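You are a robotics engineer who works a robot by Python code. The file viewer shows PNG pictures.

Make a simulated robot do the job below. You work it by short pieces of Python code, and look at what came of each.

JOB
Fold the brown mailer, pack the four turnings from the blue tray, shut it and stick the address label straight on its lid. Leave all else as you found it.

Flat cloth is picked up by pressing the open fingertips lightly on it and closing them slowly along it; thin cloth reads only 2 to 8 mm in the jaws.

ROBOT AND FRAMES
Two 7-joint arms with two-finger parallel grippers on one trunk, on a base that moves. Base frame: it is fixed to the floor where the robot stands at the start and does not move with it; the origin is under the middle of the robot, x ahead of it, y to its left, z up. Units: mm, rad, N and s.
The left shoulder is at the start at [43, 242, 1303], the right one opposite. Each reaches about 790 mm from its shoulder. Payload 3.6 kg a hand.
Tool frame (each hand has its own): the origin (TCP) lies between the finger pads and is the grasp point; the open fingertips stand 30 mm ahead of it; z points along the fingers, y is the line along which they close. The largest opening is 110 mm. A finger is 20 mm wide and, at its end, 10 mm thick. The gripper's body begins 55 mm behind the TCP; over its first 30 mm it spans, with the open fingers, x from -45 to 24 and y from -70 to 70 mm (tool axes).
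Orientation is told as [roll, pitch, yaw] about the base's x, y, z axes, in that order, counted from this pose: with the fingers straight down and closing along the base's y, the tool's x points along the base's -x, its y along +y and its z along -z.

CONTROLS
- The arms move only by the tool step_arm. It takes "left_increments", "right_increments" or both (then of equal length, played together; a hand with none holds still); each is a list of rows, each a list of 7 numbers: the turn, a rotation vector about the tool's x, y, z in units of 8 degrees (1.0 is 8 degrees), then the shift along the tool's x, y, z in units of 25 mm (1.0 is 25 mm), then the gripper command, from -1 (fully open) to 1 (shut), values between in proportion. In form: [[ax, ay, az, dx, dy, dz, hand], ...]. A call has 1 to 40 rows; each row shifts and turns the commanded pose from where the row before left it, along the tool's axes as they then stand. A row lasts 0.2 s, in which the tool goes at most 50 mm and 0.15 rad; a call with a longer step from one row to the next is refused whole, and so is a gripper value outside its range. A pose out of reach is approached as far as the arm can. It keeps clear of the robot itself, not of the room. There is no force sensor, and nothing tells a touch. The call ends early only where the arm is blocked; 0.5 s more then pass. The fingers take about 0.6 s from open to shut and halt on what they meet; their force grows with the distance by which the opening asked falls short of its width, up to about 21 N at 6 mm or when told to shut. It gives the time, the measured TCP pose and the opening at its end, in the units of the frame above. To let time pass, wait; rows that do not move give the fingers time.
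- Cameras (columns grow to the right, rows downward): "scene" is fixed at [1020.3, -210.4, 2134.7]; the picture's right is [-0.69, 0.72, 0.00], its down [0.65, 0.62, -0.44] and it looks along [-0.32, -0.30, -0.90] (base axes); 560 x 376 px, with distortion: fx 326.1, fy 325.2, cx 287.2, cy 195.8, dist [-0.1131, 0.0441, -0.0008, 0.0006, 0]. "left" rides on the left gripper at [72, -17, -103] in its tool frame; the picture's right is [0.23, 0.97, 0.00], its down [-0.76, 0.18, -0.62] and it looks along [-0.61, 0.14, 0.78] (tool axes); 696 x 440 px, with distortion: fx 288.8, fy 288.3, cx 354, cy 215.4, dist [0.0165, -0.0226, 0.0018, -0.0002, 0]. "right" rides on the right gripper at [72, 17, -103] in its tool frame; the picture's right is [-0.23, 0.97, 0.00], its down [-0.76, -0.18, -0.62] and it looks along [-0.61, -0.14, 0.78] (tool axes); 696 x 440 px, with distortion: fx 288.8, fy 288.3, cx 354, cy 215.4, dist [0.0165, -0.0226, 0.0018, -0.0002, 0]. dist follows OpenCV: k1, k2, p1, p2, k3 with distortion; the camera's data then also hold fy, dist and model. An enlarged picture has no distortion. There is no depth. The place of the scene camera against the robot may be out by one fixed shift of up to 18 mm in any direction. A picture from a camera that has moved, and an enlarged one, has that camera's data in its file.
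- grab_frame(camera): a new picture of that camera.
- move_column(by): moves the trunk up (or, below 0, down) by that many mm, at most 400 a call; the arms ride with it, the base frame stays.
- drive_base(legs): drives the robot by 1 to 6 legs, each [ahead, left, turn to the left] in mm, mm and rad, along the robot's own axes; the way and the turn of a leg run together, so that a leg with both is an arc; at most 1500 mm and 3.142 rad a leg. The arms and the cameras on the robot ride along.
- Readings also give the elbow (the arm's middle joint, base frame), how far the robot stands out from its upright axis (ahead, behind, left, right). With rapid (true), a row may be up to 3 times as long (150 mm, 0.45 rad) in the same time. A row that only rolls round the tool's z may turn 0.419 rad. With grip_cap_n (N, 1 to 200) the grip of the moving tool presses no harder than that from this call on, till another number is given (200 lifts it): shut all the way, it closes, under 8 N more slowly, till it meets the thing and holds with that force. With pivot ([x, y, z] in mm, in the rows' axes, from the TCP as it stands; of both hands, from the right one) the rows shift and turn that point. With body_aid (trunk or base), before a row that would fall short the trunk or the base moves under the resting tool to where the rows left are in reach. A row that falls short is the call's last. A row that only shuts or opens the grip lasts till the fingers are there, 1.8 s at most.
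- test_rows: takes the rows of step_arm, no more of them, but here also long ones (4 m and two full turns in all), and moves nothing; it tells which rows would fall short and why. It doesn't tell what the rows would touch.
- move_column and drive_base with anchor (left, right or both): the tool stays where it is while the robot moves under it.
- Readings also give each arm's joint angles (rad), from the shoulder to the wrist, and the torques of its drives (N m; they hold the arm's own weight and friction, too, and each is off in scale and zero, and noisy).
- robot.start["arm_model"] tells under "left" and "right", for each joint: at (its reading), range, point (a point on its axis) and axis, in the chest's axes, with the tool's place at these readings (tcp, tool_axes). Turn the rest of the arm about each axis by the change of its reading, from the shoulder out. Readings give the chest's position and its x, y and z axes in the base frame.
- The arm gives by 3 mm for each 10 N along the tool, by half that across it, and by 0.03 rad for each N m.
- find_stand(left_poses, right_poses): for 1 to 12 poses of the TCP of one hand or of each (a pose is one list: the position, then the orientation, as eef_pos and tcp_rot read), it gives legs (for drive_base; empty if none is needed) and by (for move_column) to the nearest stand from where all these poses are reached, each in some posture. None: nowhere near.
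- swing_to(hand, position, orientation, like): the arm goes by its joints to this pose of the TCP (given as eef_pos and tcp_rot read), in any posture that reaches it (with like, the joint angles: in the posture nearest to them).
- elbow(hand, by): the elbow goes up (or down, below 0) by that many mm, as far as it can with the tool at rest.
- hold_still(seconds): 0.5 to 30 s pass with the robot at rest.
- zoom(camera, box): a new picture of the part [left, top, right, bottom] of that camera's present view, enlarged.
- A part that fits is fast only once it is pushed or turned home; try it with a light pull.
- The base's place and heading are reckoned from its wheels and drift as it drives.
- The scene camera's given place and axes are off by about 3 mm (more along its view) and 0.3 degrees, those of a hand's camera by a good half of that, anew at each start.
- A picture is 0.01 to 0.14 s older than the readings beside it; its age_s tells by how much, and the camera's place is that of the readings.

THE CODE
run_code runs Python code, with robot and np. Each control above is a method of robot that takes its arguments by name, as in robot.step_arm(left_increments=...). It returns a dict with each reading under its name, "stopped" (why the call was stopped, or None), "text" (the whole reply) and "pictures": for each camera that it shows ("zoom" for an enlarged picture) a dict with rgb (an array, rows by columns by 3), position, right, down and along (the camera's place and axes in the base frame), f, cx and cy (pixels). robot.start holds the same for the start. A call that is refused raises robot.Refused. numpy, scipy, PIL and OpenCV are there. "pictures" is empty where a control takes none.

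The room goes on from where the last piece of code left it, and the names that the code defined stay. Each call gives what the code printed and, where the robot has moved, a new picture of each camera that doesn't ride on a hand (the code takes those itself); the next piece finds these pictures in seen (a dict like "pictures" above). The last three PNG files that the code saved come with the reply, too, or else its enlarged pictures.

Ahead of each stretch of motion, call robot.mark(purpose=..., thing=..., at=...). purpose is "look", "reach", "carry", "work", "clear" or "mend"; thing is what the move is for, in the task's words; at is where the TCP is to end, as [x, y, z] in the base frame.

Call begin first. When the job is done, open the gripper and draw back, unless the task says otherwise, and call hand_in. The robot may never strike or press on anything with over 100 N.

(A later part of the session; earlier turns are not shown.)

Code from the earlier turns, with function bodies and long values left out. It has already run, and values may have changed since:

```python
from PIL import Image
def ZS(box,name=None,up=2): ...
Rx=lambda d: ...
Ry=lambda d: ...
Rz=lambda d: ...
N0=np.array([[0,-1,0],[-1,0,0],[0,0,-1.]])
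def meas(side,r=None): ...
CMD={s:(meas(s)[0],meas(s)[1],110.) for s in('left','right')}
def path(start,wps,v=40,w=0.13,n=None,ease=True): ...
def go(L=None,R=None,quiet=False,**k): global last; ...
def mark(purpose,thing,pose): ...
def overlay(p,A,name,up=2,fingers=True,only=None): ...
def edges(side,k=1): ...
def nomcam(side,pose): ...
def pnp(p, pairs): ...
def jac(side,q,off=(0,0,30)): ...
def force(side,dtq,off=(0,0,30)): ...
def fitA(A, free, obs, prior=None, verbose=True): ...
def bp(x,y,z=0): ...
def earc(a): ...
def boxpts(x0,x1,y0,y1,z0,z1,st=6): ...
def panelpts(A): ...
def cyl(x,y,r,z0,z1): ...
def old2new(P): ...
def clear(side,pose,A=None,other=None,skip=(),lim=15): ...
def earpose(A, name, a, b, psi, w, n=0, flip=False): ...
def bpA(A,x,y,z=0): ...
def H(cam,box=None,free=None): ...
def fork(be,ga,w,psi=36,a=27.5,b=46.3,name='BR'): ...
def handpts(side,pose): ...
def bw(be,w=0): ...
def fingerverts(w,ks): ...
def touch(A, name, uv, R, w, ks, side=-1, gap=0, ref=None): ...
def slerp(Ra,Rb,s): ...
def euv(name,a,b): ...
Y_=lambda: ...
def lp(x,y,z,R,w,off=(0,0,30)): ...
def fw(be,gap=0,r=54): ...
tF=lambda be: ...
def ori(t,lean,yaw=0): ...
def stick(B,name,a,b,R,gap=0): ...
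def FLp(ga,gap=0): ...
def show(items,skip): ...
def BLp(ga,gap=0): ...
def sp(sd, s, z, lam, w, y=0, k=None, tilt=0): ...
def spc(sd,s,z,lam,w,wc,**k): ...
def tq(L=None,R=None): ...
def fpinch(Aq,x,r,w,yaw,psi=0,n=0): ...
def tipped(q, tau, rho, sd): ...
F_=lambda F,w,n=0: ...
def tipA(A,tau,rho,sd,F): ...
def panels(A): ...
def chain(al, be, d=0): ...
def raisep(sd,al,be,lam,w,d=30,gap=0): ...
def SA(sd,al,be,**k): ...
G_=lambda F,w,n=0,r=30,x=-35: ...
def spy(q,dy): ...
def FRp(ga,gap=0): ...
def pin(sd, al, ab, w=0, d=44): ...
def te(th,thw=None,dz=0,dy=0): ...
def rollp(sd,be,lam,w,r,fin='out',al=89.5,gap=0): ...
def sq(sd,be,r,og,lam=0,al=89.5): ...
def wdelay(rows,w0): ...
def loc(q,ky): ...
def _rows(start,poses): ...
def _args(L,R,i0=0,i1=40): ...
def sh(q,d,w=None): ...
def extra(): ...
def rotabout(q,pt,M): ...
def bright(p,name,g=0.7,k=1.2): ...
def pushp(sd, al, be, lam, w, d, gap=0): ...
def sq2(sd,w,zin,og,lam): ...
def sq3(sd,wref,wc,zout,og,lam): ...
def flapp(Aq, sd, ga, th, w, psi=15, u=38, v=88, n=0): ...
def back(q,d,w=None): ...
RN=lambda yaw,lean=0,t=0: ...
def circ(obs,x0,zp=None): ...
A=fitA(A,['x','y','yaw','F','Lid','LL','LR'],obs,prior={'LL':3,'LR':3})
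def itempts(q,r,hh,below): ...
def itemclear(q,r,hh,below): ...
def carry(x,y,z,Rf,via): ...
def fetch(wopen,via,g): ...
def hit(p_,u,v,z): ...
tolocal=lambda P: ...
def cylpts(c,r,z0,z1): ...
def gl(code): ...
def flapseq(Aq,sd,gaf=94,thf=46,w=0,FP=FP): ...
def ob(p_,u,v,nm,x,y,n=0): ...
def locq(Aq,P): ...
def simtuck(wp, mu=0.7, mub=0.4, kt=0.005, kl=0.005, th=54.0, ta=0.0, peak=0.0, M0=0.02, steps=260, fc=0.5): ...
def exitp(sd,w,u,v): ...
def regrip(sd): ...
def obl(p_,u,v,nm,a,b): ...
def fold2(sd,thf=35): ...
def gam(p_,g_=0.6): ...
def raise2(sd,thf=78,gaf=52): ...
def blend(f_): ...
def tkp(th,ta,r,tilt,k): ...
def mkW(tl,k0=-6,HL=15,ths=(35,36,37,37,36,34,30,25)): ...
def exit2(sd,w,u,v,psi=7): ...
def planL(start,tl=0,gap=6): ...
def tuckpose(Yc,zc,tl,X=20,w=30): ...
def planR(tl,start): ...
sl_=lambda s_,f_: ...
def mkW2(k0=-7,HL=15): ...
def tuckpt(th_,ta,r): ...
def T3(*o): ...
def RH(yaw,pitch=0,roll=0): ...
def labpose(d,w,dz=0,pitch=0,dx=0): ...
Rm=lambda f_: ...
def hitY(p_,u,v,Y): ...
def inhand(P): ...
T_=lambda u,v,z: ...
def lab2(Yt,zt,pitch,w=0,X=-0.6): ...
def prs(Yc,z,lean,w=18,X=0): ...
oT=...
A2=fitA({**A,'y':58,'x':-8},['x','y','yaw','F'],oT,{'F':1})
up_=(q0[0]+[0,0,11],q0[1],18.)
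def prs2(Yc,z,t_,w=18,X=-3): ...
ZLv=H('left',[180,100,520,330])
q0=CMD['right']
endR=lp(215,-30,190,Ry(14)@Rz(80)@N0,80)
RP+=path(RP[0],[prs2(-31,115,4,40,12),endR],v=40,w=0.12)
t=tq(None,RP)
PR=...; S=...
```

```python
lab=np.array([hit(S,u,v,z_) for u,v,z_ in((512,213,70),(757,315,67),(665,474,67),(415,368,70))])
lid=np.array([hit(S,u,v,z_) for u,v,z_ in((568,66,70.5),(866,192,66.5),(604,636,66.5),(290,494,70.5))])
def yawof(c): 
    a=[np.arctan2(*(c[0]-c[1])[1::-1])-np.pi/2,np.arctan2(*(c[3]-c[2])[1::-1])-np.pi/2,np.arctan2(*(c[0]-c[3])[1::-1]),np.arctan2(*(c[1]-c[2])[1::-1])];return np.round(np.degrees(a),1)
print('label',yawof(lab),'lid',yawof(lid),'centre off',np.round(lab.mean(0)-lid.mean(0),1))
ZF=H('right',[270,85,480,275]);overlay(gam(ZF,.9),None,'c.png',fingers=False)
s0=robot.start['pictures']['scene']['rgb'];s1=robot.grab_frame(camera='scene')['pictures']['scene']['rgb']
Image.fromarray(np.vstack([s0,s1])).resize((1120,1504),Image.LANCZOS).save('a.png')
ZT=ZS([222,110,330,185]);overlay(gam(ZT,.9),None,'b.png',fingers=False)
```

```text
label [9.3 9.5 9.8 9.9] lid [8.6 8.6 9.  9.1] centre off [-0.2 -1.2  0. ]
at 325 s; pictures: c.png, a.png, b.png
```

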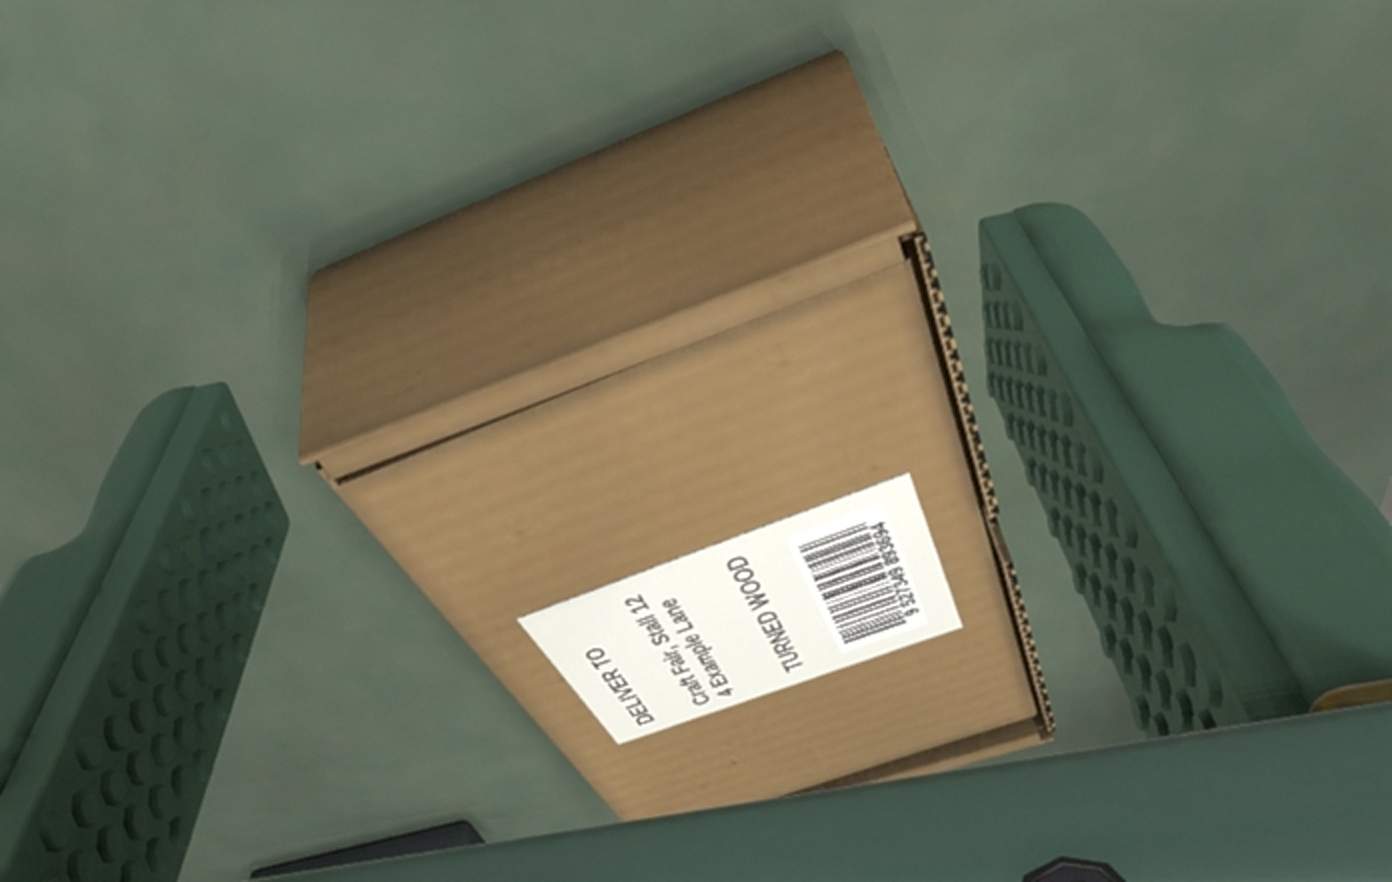

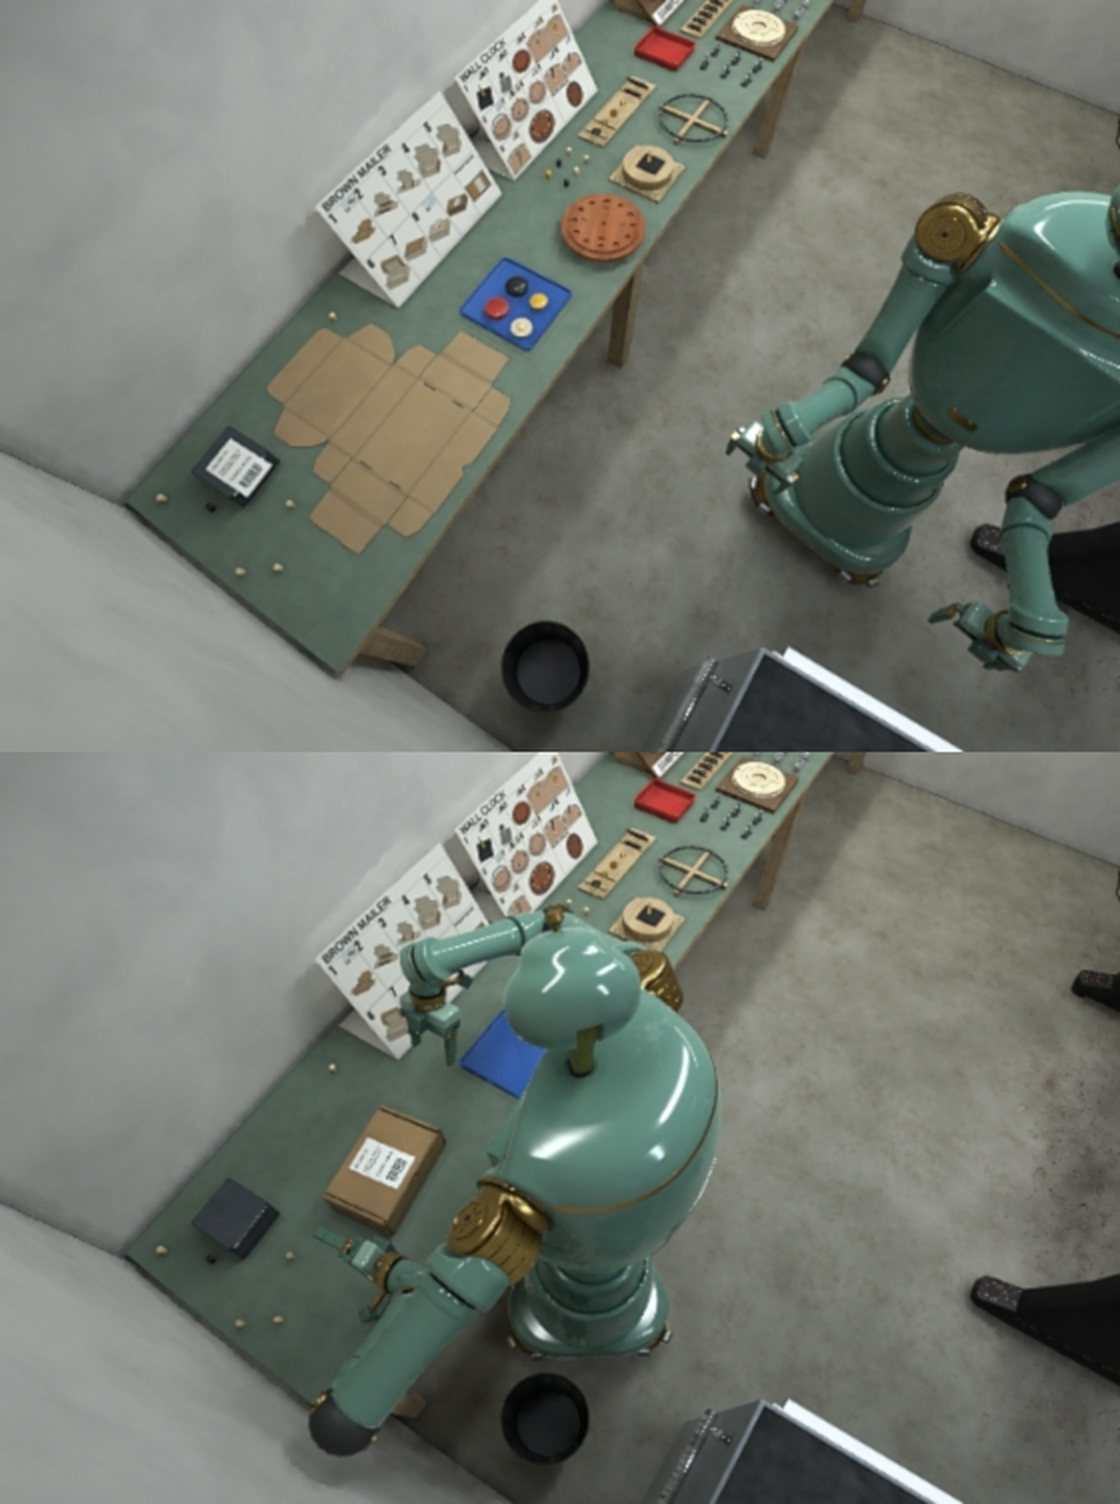

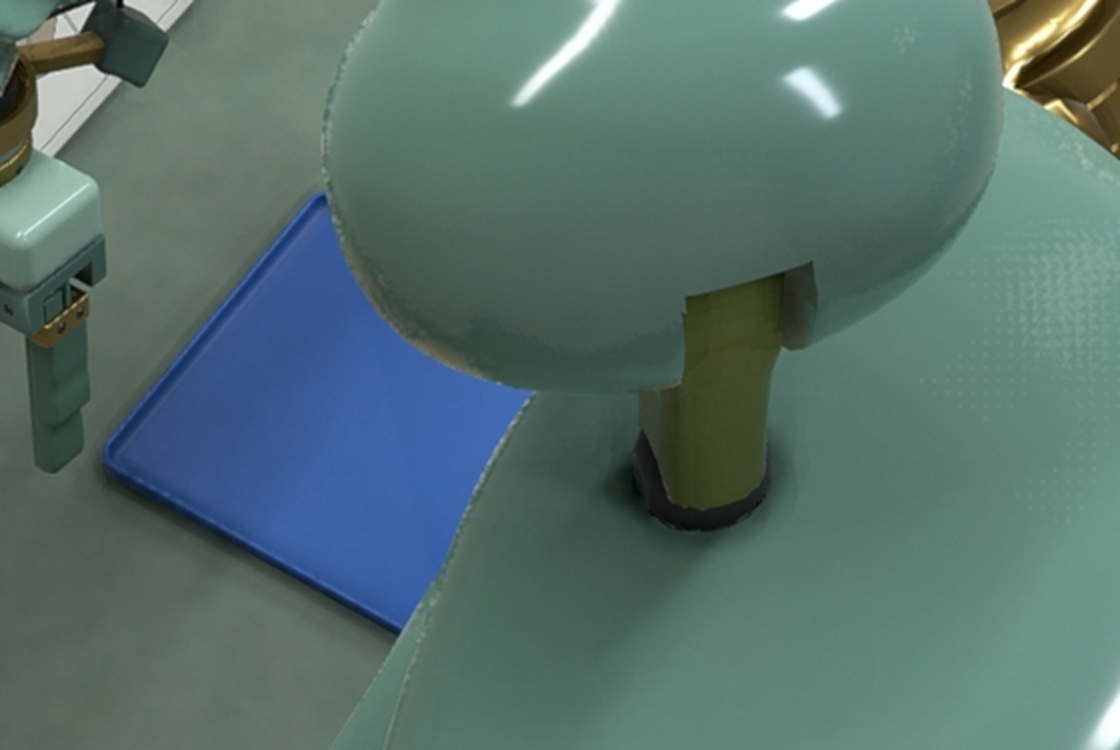

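```python
from PIL import Image
r = robot.grab_frame(camera="scene")
p = r["pictures"]["scene"]
Image.fromarray(np.asarray(p["rgb"]).astype(np.uint8)).resize((1120,752), Image.LANCZOS).save("final_scene.png")
print(r["text"][:1500])
```

```text
taken
at 325 s; pictures: final_scene.png
```

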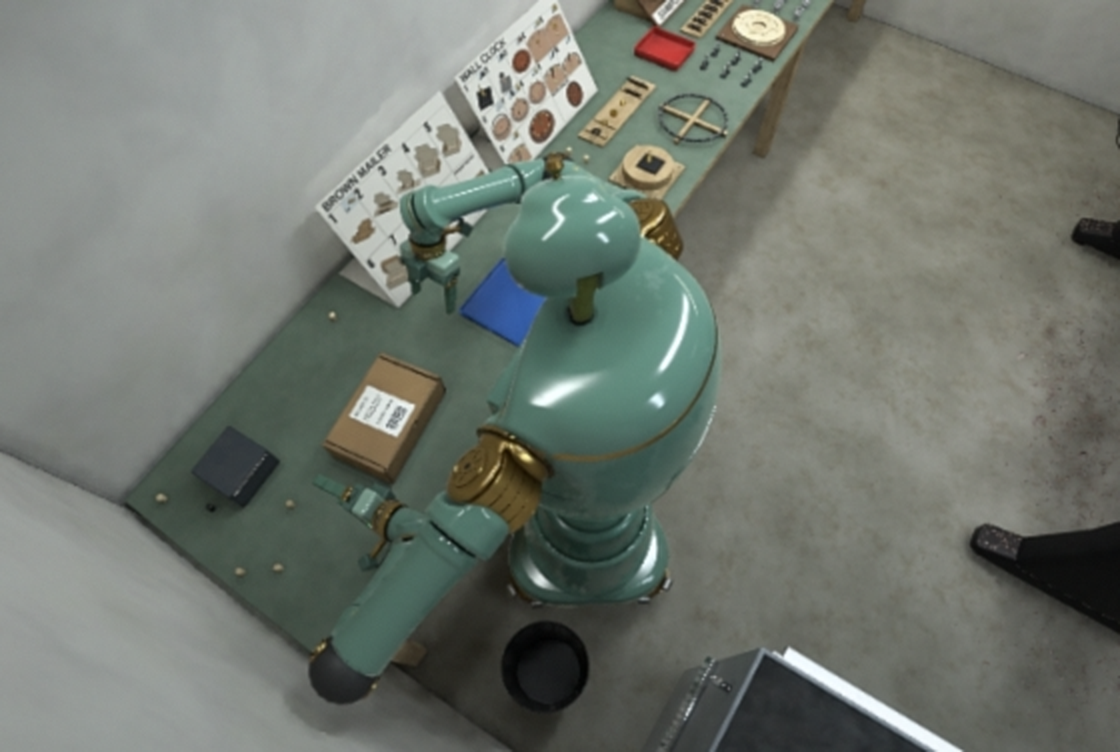

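Request:
hand_in()

```text
Handed in.
```

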